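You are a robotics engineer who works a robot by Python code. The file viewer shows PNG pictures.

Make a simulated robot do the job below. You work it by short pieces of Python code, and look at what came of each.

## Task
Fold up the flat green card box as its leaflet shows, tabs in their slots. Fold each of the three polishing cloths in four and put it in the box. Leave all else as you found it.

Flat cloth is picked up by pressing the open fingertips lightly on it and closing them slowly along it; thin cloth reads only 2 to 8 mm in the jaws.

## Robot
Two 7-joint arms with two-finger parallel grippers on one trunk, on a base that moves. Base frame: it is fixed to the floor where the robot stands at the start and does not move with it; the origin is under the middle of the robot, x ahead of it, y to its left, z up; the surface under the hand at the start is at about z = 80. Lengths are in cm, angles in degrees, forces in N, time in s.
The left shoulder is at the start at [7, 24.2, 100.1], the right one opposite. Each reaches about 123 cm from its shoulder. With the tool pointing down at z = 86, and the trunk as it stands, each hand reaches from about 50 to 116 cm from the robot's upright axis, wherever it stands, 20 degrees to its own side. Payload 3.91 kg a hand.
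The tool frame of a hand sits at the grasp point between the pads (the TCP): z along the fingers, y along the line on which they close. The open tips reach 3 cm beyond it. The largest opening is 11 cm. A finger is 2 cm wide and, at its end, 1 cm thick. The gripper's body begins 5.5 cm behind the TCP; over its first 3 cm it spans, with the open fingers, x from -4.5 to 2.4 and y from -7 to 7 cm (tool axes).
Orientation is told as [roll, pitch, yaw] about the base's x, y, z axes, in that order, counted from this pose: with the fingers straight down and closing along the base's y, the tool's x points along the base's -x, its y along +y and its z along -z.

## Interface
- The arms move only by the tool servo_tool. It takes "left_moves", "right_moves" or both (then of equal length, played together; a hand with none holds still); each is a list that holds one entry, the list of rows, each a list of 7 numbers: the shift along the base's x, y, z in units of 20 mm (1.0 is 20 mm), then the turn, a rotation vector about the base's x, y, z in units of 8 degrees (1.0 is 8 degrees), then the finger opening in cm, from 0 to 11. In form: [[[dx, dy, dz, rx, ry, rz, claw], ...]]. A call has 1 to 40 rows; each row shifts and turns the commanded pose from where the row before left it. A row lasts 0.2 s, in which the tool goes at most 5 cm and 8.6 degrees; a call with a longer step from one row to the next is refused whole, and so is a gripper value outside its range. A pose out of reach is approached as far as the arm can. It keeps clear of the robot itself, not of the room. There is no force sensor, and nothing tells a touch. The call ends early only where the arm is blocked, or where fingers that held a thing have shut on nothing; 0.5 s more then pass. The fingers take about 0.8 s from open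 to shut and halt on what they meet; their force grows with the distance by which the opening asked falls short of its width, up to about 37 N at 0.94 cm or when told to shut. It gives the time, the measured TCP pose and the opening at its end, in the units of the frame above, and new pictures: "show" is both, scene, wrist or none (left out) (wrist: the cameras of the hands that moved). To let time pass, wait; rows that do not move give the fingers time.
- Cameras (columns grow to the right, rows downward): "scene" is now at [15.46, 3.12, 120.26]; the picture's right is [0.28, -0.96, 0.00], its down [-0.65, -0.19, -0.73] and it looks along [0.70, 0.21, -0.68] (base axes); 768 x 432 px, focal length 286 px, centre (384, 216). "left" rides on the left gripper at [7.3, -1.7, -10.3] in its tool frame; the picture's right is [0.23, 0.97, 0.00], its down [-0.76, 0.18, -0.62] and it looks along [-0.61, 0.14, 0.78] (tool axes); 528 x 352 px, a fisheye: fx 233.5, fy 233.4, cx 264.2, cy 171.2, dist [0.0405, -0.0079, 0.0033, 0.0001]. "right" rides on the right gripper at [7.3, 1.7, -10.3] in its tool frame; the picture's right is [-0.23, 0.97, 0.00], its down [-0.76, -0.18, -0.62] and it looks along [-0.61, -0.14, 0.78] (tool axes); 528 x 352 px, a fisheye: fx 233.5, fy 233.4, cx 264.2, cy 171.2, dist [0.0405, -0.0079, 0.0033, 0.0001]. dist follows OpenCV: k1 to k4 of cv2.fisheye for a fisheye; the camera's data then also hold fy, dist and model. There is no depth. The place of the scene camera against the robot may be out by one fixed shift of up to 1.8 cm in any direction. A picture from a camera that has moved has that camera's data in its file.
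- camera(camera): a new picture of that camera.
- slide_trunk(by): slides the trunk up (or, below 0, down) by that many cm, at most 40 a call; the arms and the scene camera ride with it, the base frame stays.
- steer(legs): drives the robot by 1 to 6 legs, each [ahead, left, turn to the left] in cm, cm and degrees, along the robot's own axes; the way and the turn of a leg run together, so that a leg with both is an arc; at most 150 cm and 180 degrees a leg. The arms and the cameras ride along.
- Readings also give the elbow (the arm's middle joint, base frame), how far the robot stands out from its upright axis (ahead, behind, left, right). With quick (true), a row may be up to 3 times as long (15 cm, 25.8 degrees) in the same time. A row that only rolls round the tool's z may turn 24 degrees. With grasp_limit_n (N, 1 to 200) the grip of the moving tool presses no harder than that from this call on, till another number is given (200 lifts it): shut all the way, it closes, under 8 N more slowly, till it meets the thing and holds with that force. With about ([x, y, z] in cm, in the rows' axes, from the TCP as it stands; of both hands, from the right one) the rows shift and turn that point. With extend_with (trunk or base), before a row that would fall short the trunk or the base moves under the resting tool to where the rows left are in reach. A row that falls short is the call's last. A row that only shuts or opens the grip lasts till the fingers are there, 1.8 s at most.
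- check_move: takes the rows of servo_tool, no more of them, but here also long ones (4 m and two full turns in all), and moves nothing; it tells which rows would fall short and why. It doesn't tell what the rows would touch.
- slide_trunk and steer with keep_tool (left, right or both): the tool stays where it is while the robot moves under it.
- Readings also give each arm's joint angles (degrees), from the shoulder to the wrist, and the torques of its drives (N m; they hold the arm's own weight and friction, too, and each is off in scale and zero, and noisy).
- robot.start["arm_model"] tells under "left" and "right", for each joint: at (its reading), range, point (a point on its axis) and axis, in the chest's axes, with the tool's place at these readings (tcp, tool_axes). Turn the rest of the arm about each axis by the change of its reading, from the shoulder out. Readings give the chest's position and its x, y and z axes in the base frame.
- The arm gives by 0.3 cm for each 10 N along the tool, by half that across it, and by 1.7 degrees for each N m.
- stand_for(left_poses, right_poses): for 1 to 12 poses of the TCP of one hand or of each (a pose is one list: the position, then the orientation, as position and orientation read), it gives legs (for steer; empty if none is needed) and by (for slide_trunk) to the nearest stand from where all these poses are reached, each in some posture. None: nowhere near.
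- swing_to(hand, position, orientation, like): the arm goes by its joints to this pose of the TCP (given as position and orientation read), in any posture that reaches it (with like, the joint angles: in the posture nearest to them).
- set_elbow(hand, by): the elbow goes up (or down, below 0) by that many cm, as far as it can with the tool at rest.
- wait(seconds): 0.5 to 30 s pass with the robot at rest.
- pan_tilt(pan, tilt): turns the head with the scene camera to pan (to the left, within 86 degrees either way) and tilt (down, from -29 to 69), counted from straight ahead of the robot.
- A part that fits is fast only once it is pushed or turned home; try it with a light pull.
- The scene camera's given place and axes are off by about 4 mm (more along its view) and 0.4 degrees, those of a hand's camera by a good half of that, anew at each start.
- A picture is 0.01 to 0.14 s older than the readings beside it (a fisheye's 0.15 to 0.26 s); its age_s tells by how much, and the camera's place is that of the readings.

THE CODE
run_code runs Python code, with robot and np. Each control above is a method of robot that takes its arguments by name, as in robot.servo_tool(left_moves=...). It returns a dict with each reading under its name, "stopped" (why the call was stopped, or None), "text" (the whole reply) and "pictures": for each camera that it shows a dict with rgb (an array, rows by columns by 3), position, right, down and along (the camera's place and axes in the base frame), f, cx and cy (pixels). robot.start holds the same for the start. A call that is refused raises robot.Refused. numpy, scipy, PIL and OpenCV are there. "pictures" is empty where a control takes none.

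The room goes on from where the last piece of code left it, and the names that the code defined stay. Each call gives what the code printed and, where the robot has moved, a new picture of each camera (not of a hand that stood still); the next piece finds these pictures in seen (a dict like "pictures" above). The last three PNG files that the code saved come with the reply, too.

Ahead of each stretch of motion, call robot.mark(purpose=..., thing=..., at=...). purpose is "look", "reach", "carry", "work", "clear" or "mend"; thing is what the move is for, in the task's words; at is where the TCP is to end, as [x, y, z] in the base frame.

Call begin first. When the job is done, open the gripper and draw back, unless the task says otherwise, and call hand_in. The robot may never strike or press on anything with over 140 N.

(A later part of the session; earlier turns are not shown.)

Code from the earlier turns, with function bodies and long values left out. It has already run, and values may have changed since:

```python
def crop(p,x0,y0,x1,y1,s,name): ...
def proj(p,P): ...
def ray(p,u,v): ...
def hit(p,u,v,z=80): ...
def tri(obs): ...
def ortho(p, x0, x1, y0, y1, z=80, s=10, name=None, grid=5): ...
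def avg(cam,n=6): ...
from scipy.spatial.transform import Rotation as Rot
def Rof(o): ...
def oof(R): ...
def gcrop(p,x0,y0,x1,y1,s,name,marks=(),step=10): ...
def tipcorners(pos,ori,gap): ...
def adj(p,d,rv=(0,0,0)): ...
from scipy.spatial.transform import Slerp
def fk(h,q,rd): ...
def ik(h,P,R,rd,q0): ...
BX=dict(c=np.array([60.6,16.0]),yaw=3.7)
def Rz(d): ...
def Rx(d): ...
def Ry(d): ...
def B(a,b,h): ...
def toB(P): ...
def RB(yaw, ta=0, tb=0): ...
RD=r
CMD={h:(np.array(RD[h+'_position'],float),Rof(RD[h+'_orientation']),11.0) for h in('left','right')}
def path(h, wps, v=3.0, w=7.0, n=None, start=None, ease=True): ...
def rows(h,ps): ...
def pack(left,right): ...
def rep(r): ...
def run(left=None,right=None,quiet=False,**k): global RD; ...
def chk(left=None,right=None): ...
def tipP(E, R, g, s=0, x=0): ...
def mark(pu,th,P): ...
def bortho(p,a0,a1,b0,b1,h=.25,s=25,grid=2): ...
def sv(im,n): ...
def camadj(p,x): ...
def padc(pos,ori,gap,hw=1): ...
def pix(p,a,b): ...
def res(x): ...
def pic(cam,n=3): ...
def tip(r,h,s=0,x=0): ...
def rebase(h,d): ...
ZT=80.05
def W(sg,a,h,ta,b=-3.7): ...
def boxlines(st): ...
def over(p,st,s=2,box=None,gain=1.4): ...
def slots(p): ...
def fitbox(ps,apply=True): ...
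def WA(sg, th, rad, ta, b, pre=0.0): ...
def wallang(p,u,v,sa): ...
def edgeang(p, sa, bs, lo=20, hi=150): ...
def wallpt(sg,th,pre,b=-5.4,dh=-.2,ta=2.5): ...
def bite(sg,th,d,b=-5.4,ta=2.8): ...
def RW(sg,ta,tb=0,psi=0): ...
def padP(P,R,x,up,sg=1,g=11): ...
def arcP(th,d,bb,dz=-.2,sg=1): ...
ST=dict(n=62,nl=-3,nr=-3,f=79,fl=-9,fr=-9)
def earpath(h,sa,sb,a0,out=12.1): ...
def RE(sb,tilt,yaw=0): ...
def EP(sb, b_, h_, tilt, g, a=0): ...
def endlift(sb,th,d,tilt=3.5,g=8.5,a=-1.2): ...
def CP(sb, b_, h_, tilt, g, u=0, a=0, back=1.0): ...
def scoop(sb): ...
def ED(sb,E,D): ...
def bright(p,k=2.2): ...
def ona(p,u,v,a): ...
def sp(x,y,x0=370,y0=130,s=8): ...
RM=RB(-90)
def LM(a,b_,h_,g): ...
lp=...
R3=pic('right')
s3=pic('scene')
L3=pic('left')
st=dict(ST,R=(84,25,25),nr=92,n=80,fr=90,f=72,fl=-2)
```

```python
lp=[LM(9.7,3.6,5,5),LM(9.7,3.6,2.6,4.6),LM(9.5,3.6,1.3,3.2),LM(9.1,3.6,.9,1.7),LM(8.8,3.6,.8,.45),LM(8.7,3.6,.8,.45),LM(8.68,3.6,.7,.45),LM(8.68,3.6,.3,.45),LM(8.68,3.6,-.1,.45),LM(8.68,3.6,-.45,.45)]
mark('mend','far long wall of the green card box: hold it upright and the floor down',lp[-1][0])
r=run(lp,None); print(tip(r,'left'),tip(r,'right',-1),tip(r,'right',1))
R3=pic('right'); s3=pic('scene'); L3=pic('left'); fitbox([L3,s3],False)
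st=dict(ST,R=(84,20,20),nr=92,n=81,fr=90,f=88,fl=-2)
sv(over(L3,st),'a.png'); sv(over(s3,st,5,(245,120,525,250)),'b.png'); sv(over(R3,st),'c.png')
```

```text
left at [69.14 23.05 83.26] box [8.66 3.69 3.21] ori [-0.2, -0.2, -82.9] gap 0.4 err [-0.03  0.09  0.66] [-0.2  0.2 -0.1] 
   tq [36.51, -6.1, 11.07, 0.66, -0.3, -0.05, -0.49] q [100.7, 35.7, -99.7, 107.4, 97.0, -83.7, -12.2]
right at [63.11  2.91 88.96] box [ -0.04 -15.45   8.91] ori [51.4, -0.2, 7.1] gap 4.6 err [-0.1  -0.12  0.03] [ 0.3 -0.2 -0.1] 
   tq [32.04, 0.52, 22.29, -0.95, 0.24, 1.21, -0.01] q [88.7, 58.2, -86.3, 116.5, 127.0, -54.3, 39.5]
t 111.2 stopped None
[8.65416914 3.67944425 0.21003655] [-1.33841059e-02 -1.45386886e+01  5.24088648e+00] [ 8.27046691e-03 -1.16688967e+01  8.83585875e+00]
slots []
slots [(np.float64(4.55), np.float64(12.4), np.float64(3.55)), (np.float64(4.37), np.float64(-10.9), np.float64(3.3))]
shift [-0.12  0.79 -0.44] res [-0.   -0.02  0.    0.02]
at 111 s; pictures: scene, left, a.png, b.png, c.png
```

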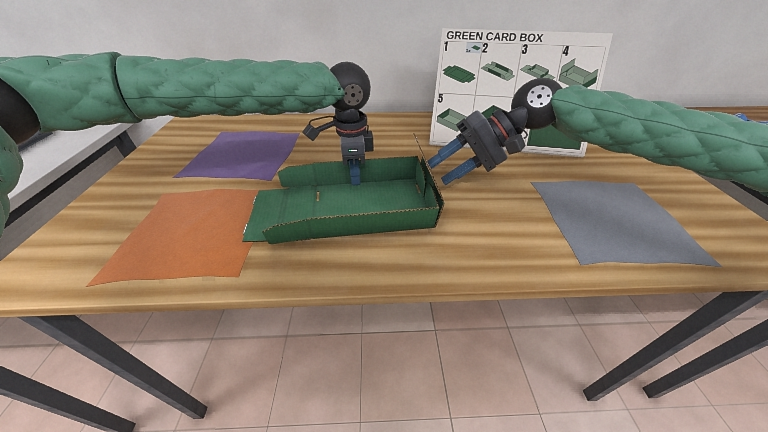

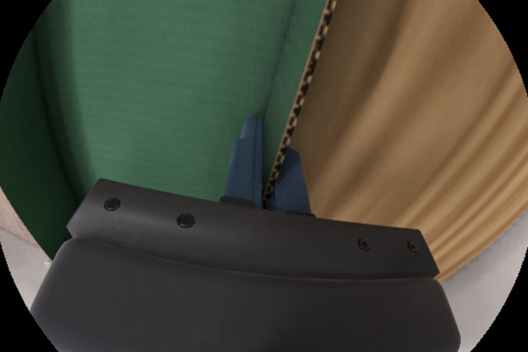

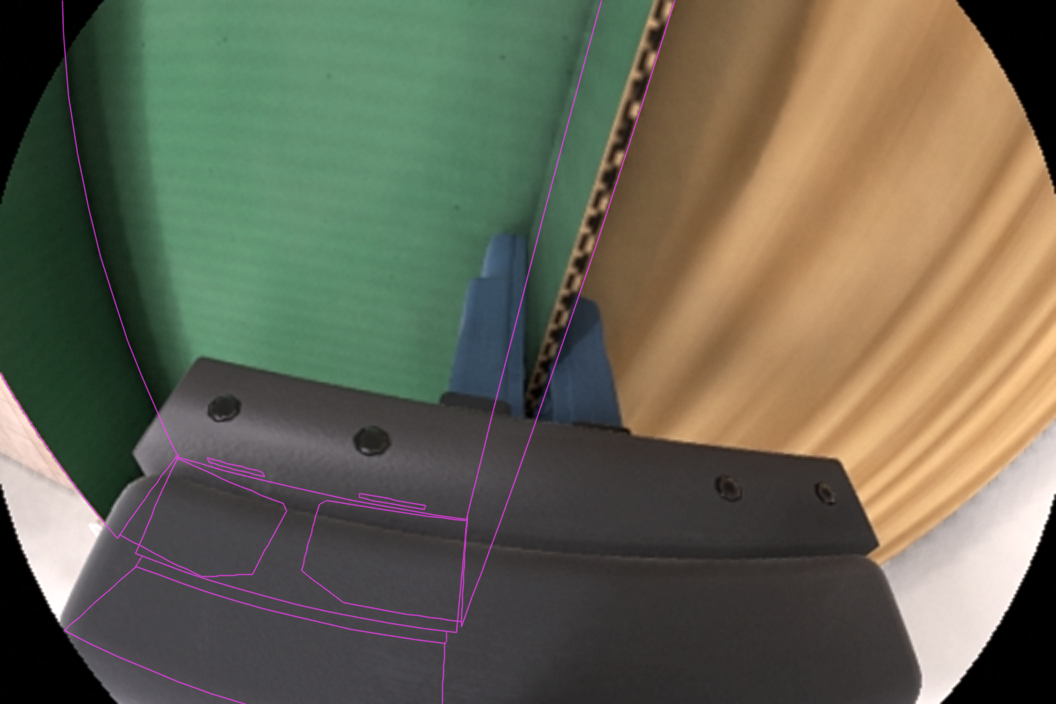

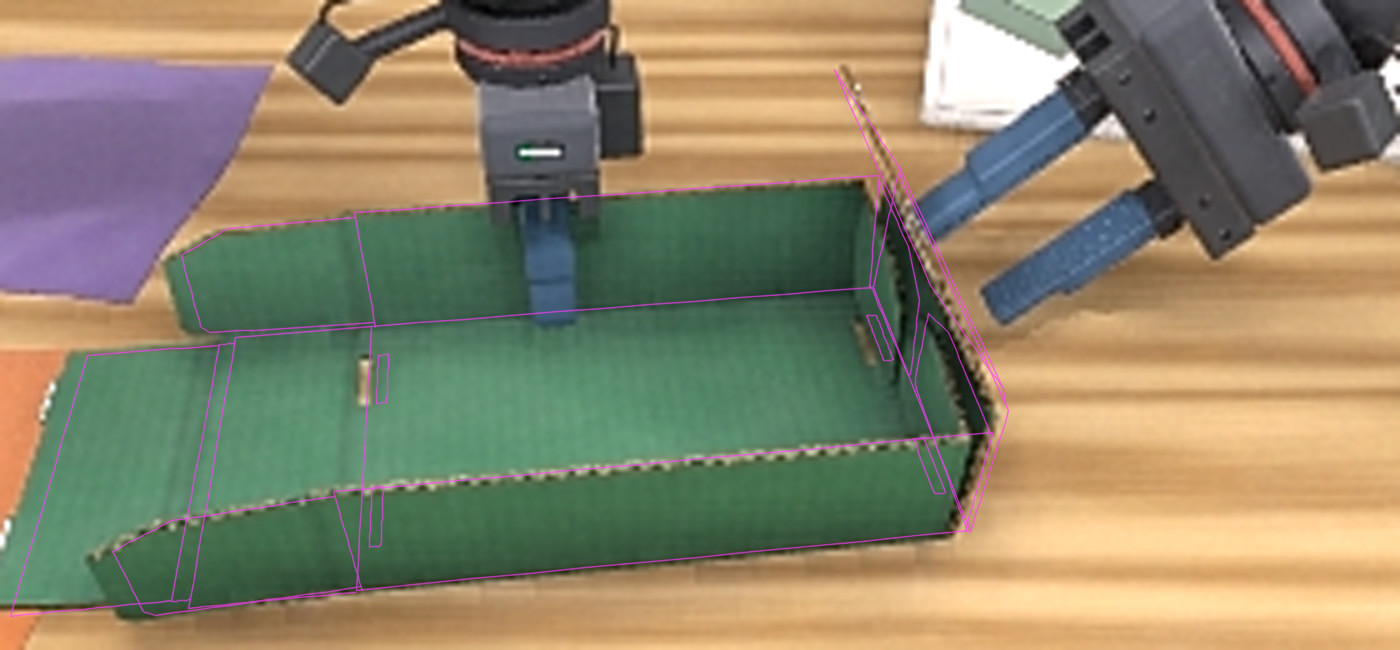

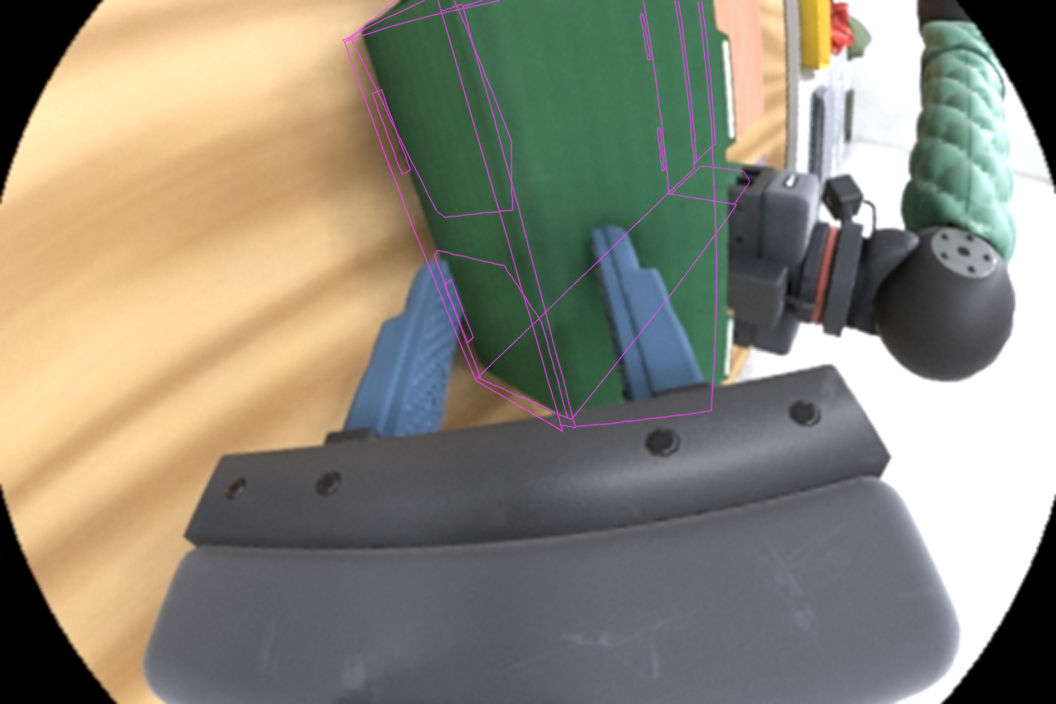

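```python
BX['c']=B(-.1,.82,0)[:2]; BX['yaw']-=.35
print(tip(RD,'right',-1),tip(RD,'right',1))
rp=[ED(-1,E,D) for E,D in(((15.0,5.6),(12.15,9.4)),((14.5,5.7),(11.6,9.65)),((13.9,5.5),(11.0,9.45)),((13.3,5.2),(10.4,8.88)),((13.0,5.0),(9.9,8.15)),((12.95,4.95),(9.62,7.35)),((12.72,4.9),(9.3,6.5)),((12.52,4.8),(9.15,5.75)),((12.5,4.75),(9.15,5.6)))]
print([round(p[2],1) for p in rp],np.round(np.linalg.norm(np.array(rows('right',rp))[:,3:6],axis=1)*8,1))
def dens(ps,start,w=6.5,v=1.2,dg=.6):
    out=[]; a=start
    for b_ in ps:
        n=int(np.ceil(max(np.degrees(Rot.from_matrix(b_[1]@a[1].T).magnitude())/w,np.linalg.norm(b_[0]-a[0])/v,abs(b_[2]-a[2])/dg,1e-6)))
        sl=Slerp([0,1],Rot.from_matrix([a[1],b_[1]]))
        out+=[(a[0]+(b_[0]-a[0])*t,sl(t).as_matrix(),a[2]+(b_[2]-a[2])*t) for t in np.arange(1,n+1)/n]; a=b_
    return out
rp=dens(rp,CMD['right'],w=7.5)
mark('work','right inner wall of the green card box: roll over the ears',rp[-1][0])
r=run(None,rp); print(tip(r,'right',-1),tip(r,'right',1))
R3=pic('right'); s3=pic('scene')
st=dict(ST,R=(88,58,58),nr=90,n=82,fr=90,f=89,fl=-2)
sv(over(s3,st,8,(370,130,530,240)),'b.png'); sv(over(R3,st),'c.png')
```

```text
[  0.18043458 -15.35787296   5.24088648] [  0.1845583  -12.48800235   8.83585875]
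[4.8, 4.9, 4.9, 4.7, 4.4, 4.1, 3.8, 3.5, 3.5] [ 2.   0.6  0.   2.   6.3  9.7 10.7  9.3  1.5]
left at [69.15 23.05 83.25] box [8.76 2.92 3.2 ] ori [-0.3, -0.2, -82.9] gap 0.4 err [-0.02  0.09  0.65] [-0.2  0.3 -0.1] 
   tq [37.07, -4.68, 11.2, -0.93, -0.68, -0.29, -0.34] q [101.2, 35.5, -100.5, 107.3, 97.5, -83.2, -12.3]
right at [62.3   7.5  88.38] box [ -0.05 -11.61   8.33] ori [14.5, -0.2, 7.3] gap 3.45 err [-0.04 -0.05  0.25] [ 0.3 -0.2 -0.1] 
   tq [33.85, -5.11, 19.3, -3.18, -0.34, 0.69, -0.17] q [105.1, 44.5, -99.1, 117.4, 106.0, -73.3, 63.4]
t 114.2 stopped None
[ -0.0375536  -12.53014481   4.9936719 ] [-0.03282356 -9.19003744  5.85747765]
at 114 s; pictures: scene, right, b.png, c.png
```

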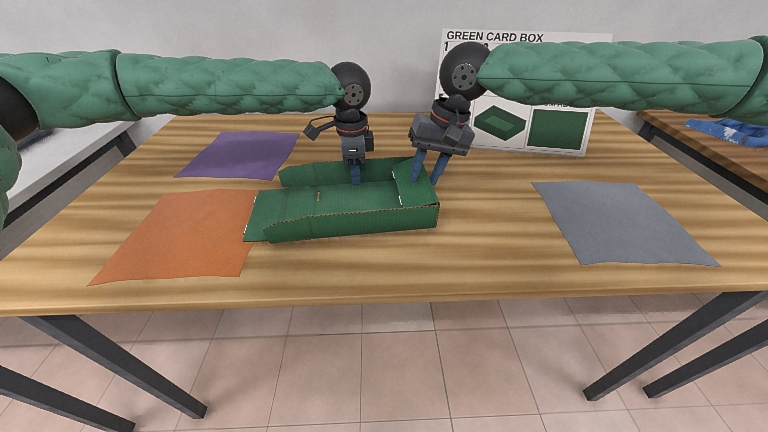

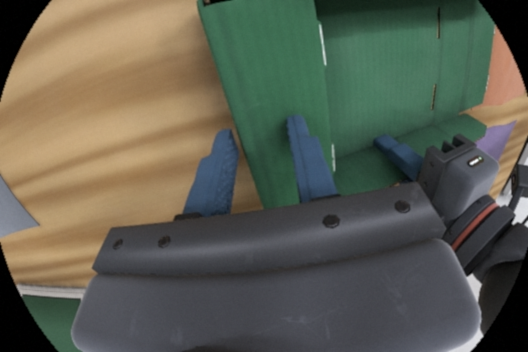

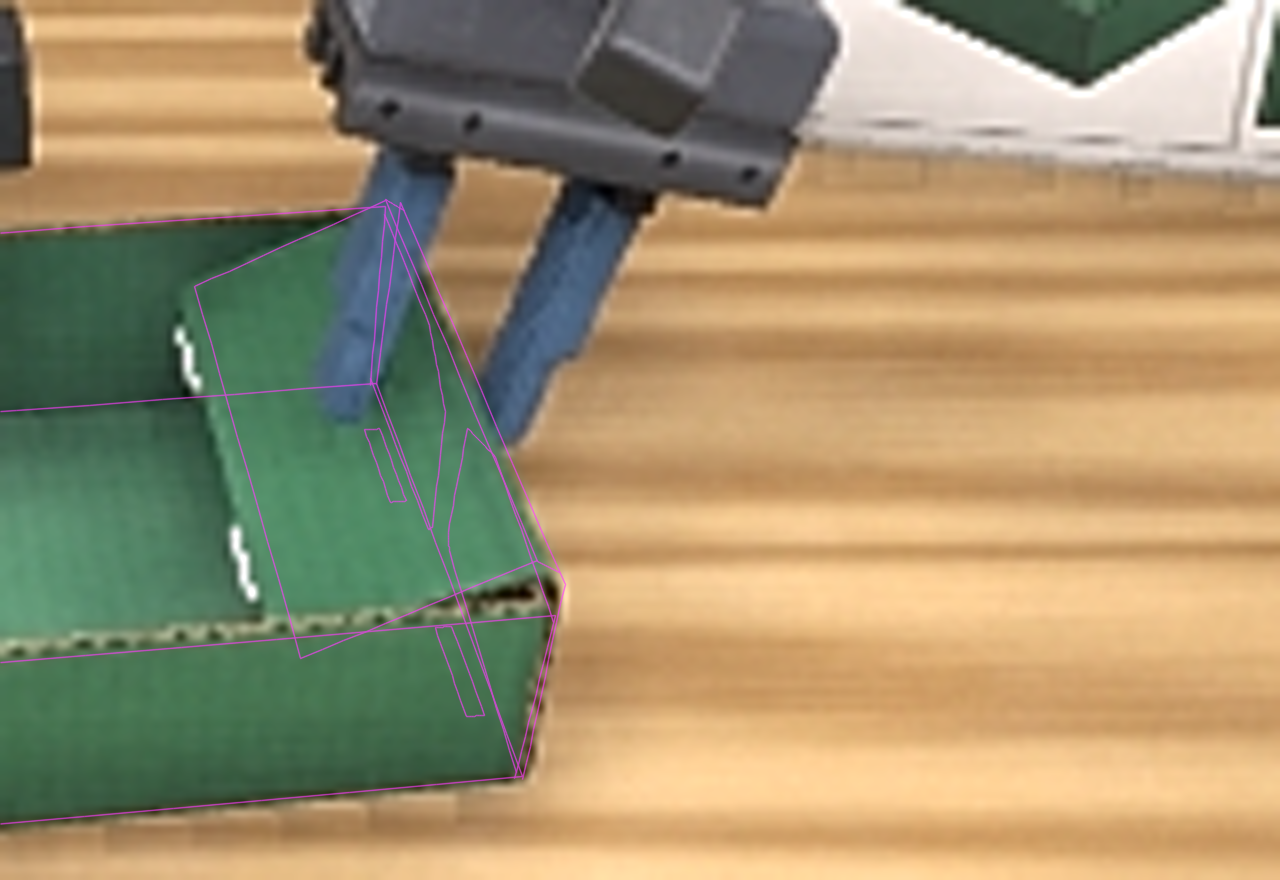

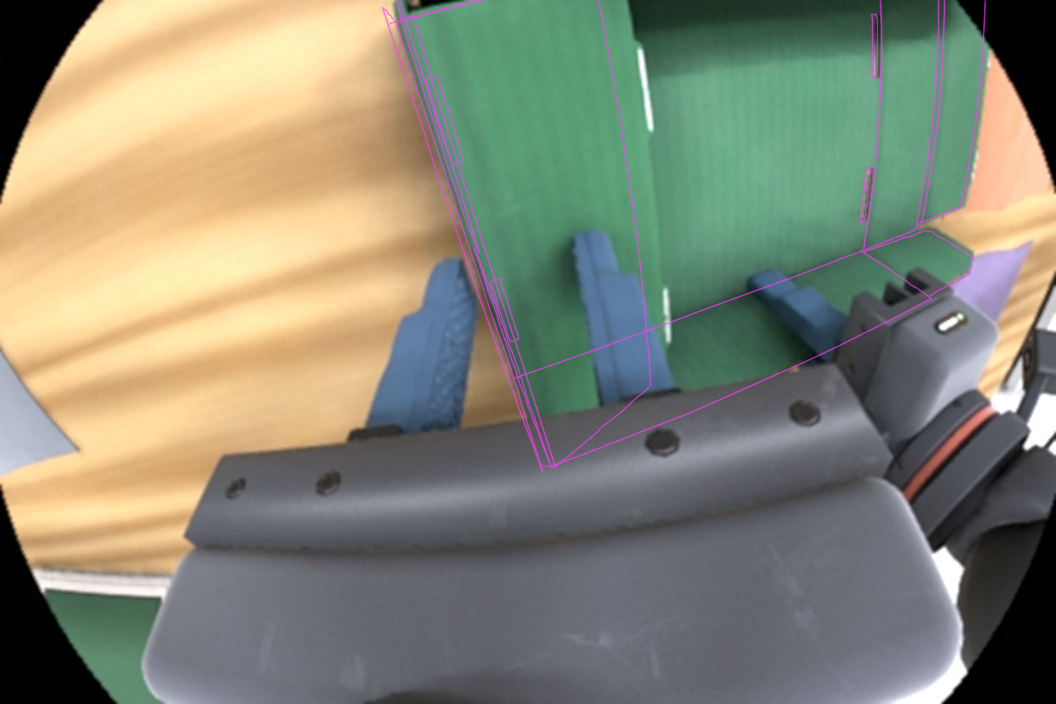

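```python
rp=dens([ED(-1,E,D) for E,D in(((12.47,4.5),(9.25,5.0)),((12.45,4.2),(9.45,4.4)),((12.43,3.8),(9.85,3.8)),((12.42,3.3),(10.25,3.3)),((12.42,2.9),(10.55,2.9)))],CMD['right'],w=5,v=.6,dg=.35)
mark('work','right inner wall of the green card box: roll down',rp[-1][0])
r=run(None,rp); print(tip(r,'right',-1),tip(r,'right',1))
R3=pic('right'); s3=pic('scene')
st=dict(ST,R=(90,82,82),nr=90,n=88,fr=90,f=89,fl=-2)
sv(over(s3,st,8,(370,130,530,240)),'b.png'); gcrop(bright(R3,1.7),200,0,380,220,5,'c.png')
```

```text
left at [69.14 23.05 83.25] box [8.75 2.92 3.2 ] ori [-0.2, -0.4, -82.9] gap 0.4 err [-0.03  0.09  0.65] [-0.4  0.1 -0.1] 
   tq [37.48, -3.81, 11.14, -0.03, -0.55, -0.99, -0.45] q [101.2, 35.4, -100.5, 107.3, 97.4, -83.1, -12.3]
right at [62.25  7.77 86.53] box [ -0.06 -11.34   6.48] ori [0.3, -0.4, 7.3] gap 2.02 err [-0.08  0.14  0.58] [ 0.3 -0.4 -0.1] 
   tq [31.75, -2.36, 16.23, -3.67, -0.53, 0.1, -0.1] q [107.6, 39.1, -103.3, 117.0, 100.6, -81.6, 68.4]
t 116.3 stopped None
[ -0.04304548 -12.33133041   3.47482604] [ -0.03843526 -10.31136336   3.48540242]
at 116 s; pictures: scene, right, b.png, c.png
```

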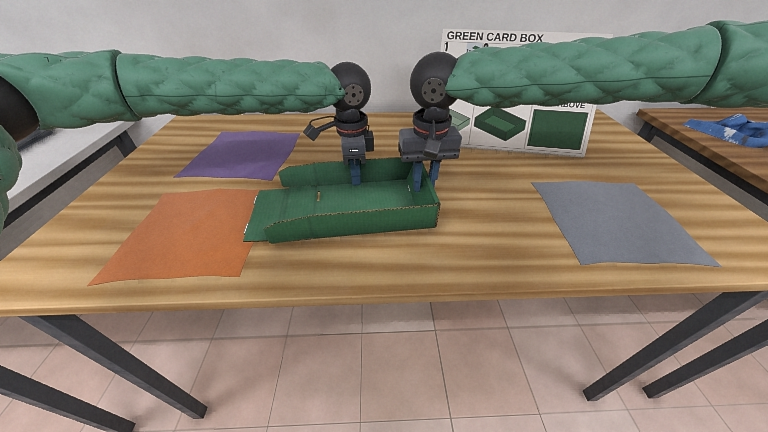

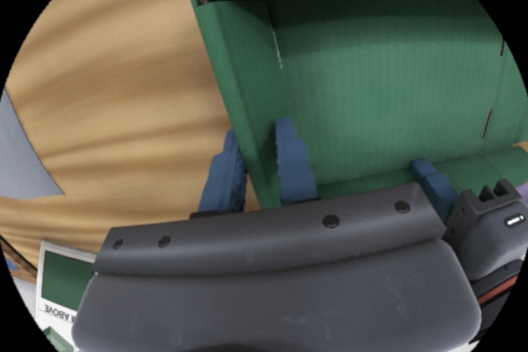

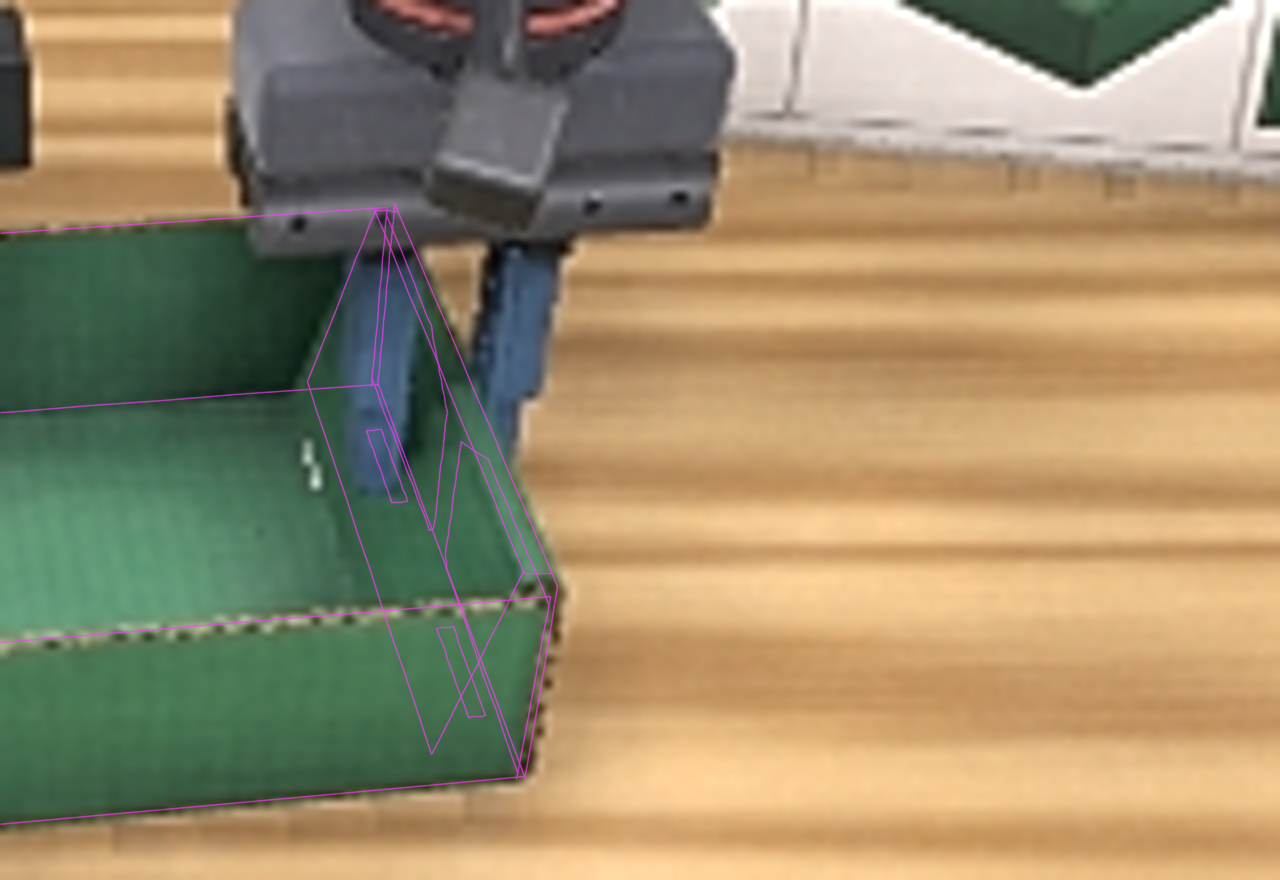

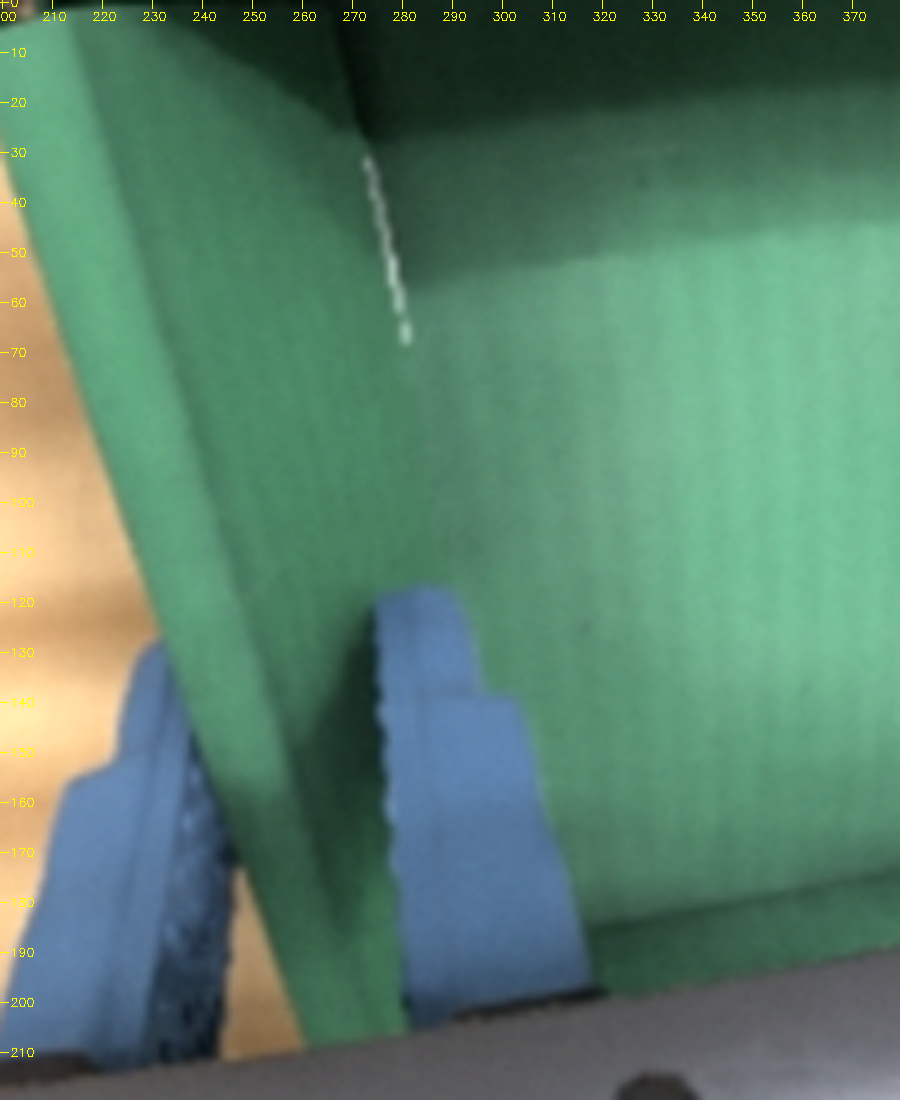

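```python
rp=[EP(-1,12.42,h_,0,g) for h_,g in((3.3,1.85),(3.5,1.55),(3.6,1.25),(3.65,.9),(3.65,.55),(3.65,.55),(3.65,.55),(3.65,.55))]
mark('work','right inner wall of the green card box: press it out against the ears',rp[-1][0])
r=run(None,rp,grasp_limit_n=20); print(tip(r,'right',-1),tip(r,'right',1)); print(r['text'][:300])
R3=pic('right'); s3=pic('scene')
st=dict(ST,R=(90,90,90),nr=90,n=88,fr=90,f=89,fl=-2)
sv(over(s3,st,8,(370,130,530,240)),'b.png'); gcrop(bright(R3,1.7),200,0,380,220,5,'c.png')
```

```text
left at [69.1  22.78 83.25] box [8.67 2.66 3.2 ] ori [-0.5, -0.8, -82.8] gap 0.45 err [-0.07 -0.18  0.65] [-0.9  0.4  0. ] 
   tq [37.27, 3.25, 9.41, -2.72, -1.66, -2.69, -0.52] q [101.2, 35.4, -100.3, 107.4, 97.7, -82.9, -12.1]
right at [62.39  7.25 86.58] box [ 1.000e-02 -1.187e+01  6.530e+00] ori [1.1, -0.1, 7.6] gap 1.85 err [-0.03  0.27 -0.12] [1.1 0.  0.2] 
   tq [40.21, 3.6, 21.74, -4.83, -0.48, -2.34, 0.27] q [108.0, 39.8, -103.7, 117.1, 101.3, -80.9, 67.4]
t 118.2 stopped None
[  0.01762972 -12.73796584   3.51279982] [  0.01217208 -10.88831482   3.54831504]
t: 118.2
left_position: [69.1, 22.78, 83.25]
left_orientation: [-0.5, -0.8, -82.8]
left_finger_gap: 0.45
left_joint angles: [101.2, 35.4, -100.3, 107.4, 97.7, -82.9, -12.1]
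left_joint torques: [37.27, 3.25, 9.41, -2.72, -1.66, -2.69, -0.52]
left_elbow: [48.4, 68.8, 108.0]
right_position: [62.39, 7.2
at 118 s; pictures: scene, right, b.png, c.png
```

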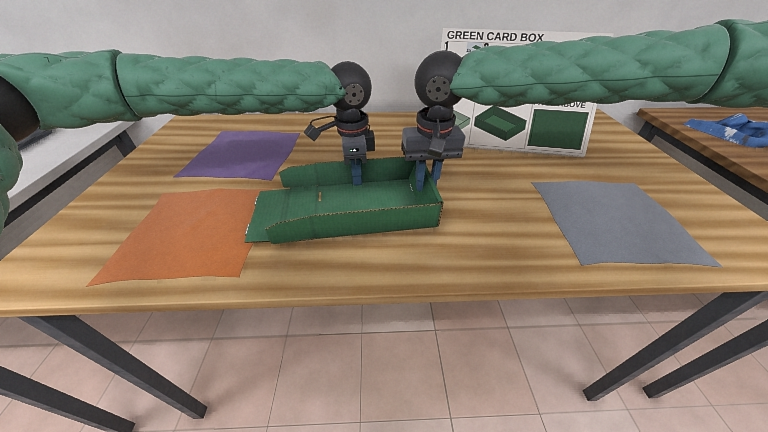

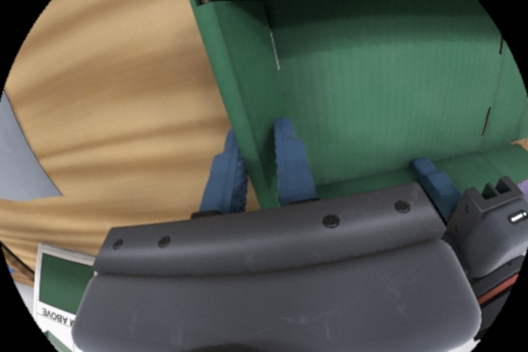

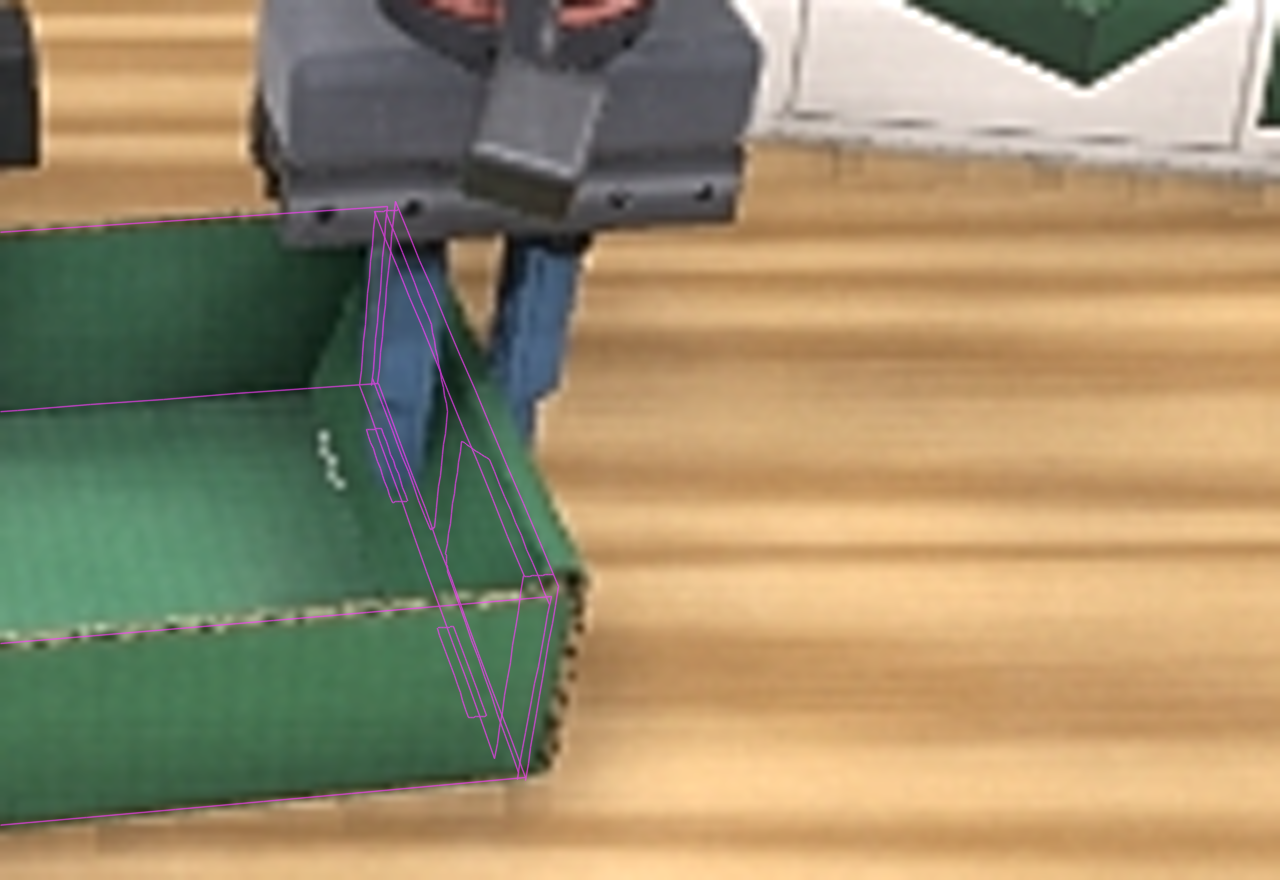

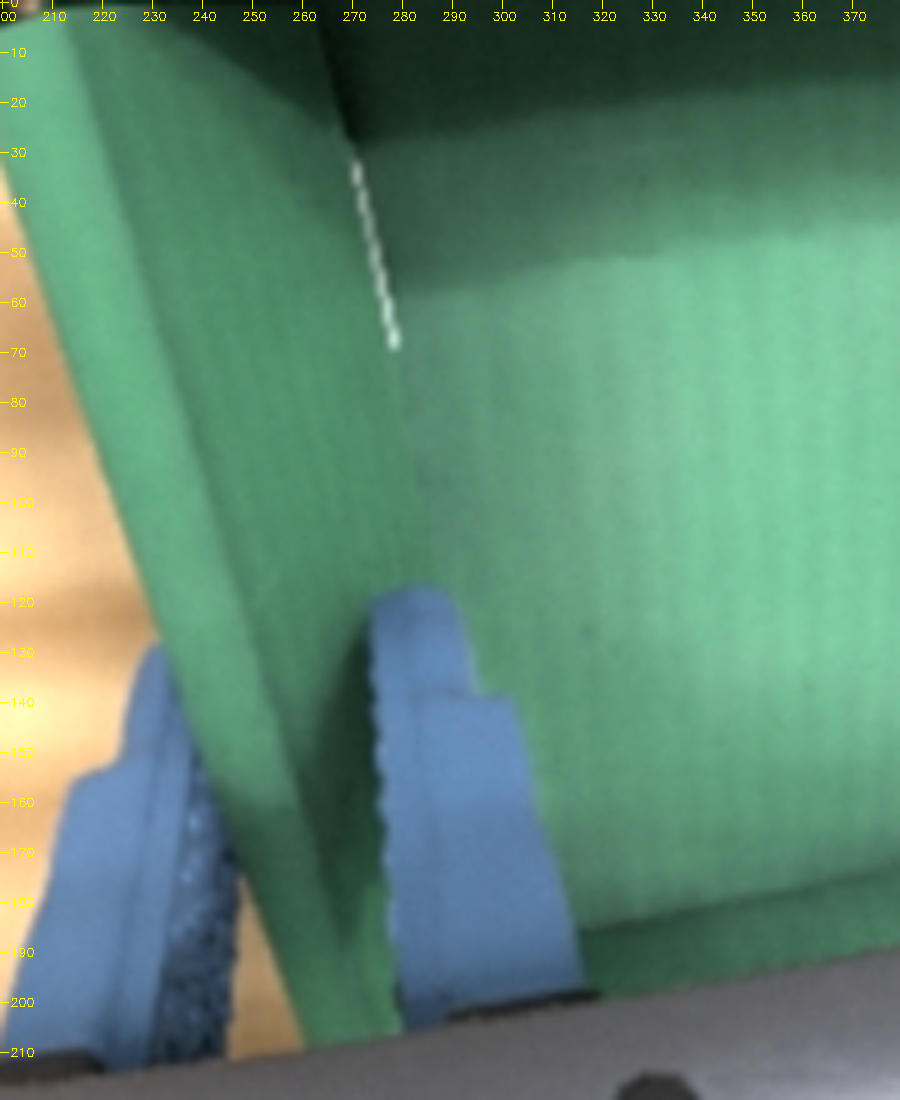

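```python
P,R,g=CMD['right']; d=B(0,.45,0)-B(0,0,0)
mark('work','right inner wall of the green card box: ease the side load',P+d)
r=run(None,[(P+d*.5,R,g),(P+d,R,g),(P+d,R,g)]); print(tip(r,'right',-1),tip(r,'right',1))
R3=pic('right',6); s3=pic('scene',8); L3=pic('left',3)
gcrop(bright(s3,2.0),395,150,455,235,12,'a.png',step=5); gcrop(bright(R3,1.9),180,0,320,130,8,'b.png')
print(slots(s3),slots(R3))
```

```text
left at [69.07 22.83 83.25] box [8.65 2.71 3.2 ] ori [-0.5, -0.7, -83.0] gap 0.45 err [-0.1  -0.13  0.65] [-0.8  0.4 -0.2] 
   tq [37.52, -2.05, 8.84, -2.35, -1.51, -1.69, -0.51] q [101.1, 35.5, -100.3, 107.4, 97.7, -83.0, -12.3]
right at [62.3   7.35 86.62] box [ -0.07 -11.76   6.57] ori [0.9, 0.1, 7.3] gap 1.85 err [-0.06 -0.07 -0.08] [ 0.9  0.2 -0.1] 
   tq [40.35, -3.18, 24.46, -3.65, -0.42, -0.3, 0.03] q [108.0, 39.6, -103.6, 117.0, 101.4, -81.2, 67.7]
t 118.9 stopped None
[ -0.07376951 -12.63769455   3.55584542] [ -0.0694294  -10.78792788   3.58490392]
[(np.float64(4.46), np.float64(11.37), np.float64(3.5))] []
at 119 s; pictures: scene, a.png, b.png
```

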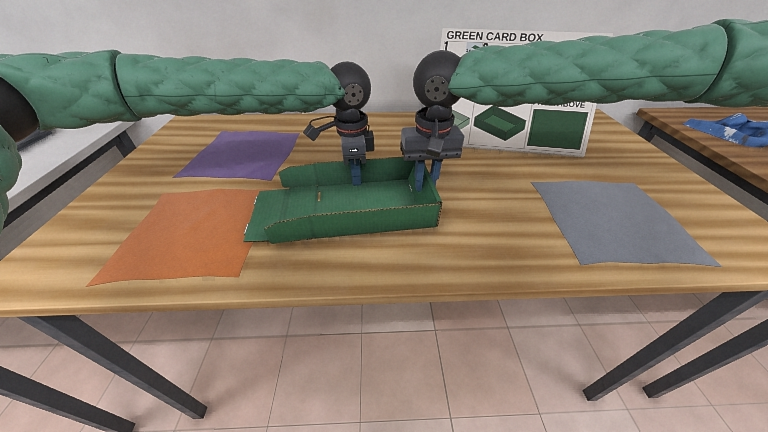

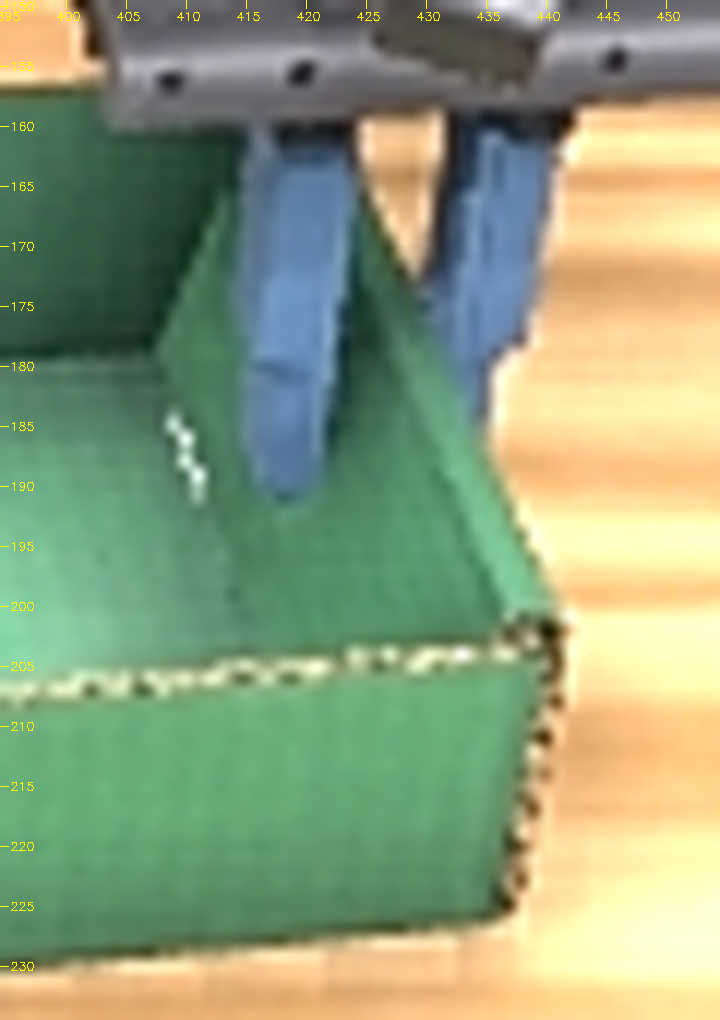

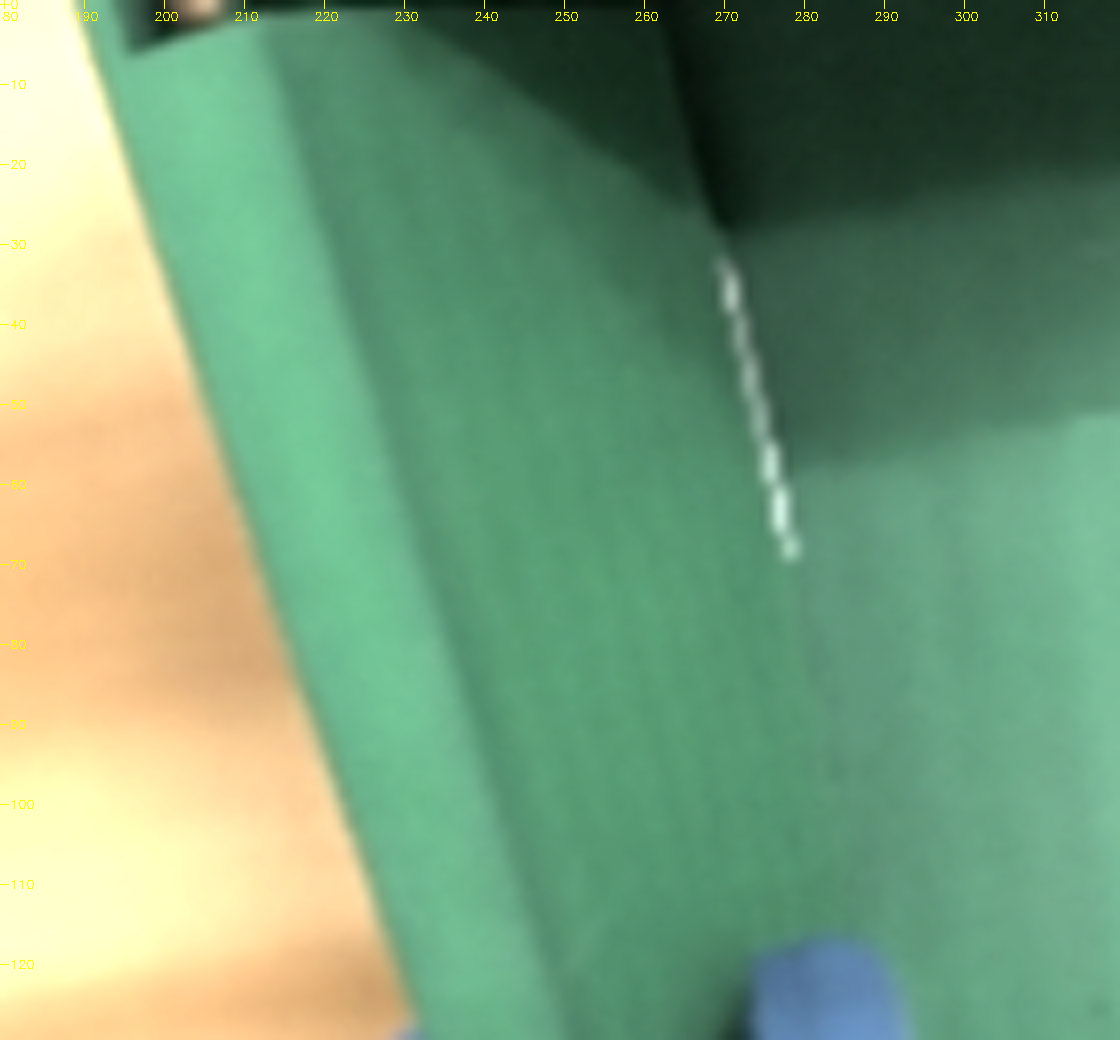

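```python
print('tab on floor',toB(hit(R3,270.3,32,ZT+.25)),toB(hit(R3,278.4,69,ZT+.25)))
print('scene tab',toB(hit(s3,408.7,184,ZT+.25)),toB(hit(s3,411.2,191,ZT+.25)),'far foot corner',toB(hit(s3,407.5,179,ZT+.25)))
print('P1 near',ona(s3,441,201,-8.7),'P2 near',ona(s3,436.3,201,-8.3),'base corner',toB(hit(s3,436.7,225.5,ZT)))
for z in(6.2,6.5,6.8): print(z,toB(hit(R3,195.5,6.5,ZT+z)),toB(hit(R3,211,2,ZT+z)),toB(hit(R3,231,126,ZT+z)),toB(hit(R3,249,126,ZT+z)))
print(toB(R3['position']))
```

```text
tab on floor [-5.94324577 -9.64692744  0.25      ] [-3.25056604 -9.65952447  0.25      ]
scene tab [ 6.16305407 -9.82866499  0.25      ] [ 3.3920643  -9.87629795  0.25      ] far foot corner [ 8.23007326 -9.93472368  0.25      ]
P1 near [ -8.7  -12.65   6.82] P2 near [ -8.3  -11.89   6.57] base corner [ -8.26597951 -12.81767605   0.        ]
6.2 [ -8.42227927 -12.56596756   6.2       ] [ -8.39482992 -11.87809639   6.2       ] [ -2.41797412 -12.73676077   6.2       ] [ -2.1894726  -11.84343155   6.2       ]
6.5 [ -8.39318407 -12.49519791   6.5       ] [ -8.3665066  -11.82666973   6.5       ] [ -2.55772048 -12.66118841   6.5       ] [ -2.33564443 -11.79297967   6.5       ]
6.8 [ -8.36408887 -12.42442826   6.8       ] [ -8.33818327 -11.77524308   6.8       ] [ -2.69746683 -12.58561604   6.8       ] [ -2.48181627 -11.74252779   6.8       ]
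[ -7.38760227 -10.0492734   16.86853177]
at 119 s; pictures: none, as the robot has not moved
```

```python
BX['c']=B(0,-.25,0)[:2]
rp=[EP(-1,b_,h_,0,g) for b_,h_,g in((12.45,3.6,2.1),(12.48,3.3,2.4),(12.48,2.6,2.7),(12.48,1.8,3.0),(12.45,1.1,3.2),(12.42,.7,3.2),(12.4,.6,3.1))]
rp+=[EP(-1,12.38,h_,0,g) for h_,g in((.62,2.8),(.66,2.45),(.7,2.1),(.74,1.75),(.77,1.4),(.8,1.1),(.8,.8),(.8,.8),(.8,.8))]
mark('work','right inner wall of the green card box: press its foot out to the slots',rp[-1][0])
r=run(None,rp,grasp_limit_n=20); print(tip(r,'right',-1),tip(r,'right',1)); print([l for l in r['text'].split('\n') if ':' not in l or 'click' in l])
R3=pic('right',4); s3=pic('scene',6)
gcrop(bright(s3,2.0),395,150,455,235,12,'a.png',step=5); gcrop(bright(R3,1.9),180,0,320,130,8,'b.png')
```

```text
left at [69.09 22.9  83.25] box [8.68 3.03 3.2 ] ori [-0.4, -0.6, -82.8] gap 0.42 err [-0.08 -0.06  0.65] [-0.6  0.3  0. ] 
   tq [37.7, -0.59, 9.92, -0.85, -1.42, -1.53, -0.51] q [101.1, 35.4, -100.4, 107.4, 97.6, -83.0, -12.2]
right at [62.33  7.   83.88] box [ -0.08 -11.86   3.83] ori [0.4, -0.4, 7.5] gap 1.0 err [-0.1   0.11  0.03] [ 0.4 -0.3  0.1] 
   tq [36.6, -0.51, 20.4, -2.99, -0.37, -0.72, -0.15] q [106.6, 39.7, -105.2, 117.6, 98.6, -79.7, 68.0]
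t 122.3 stopped None
[ -0.06047405 -12.33990424   0.82665567] [ -0.06169454 -11.33992935   0.83363676]
[]
at 122 s; pictures: scene, right, a.png, b.png
```

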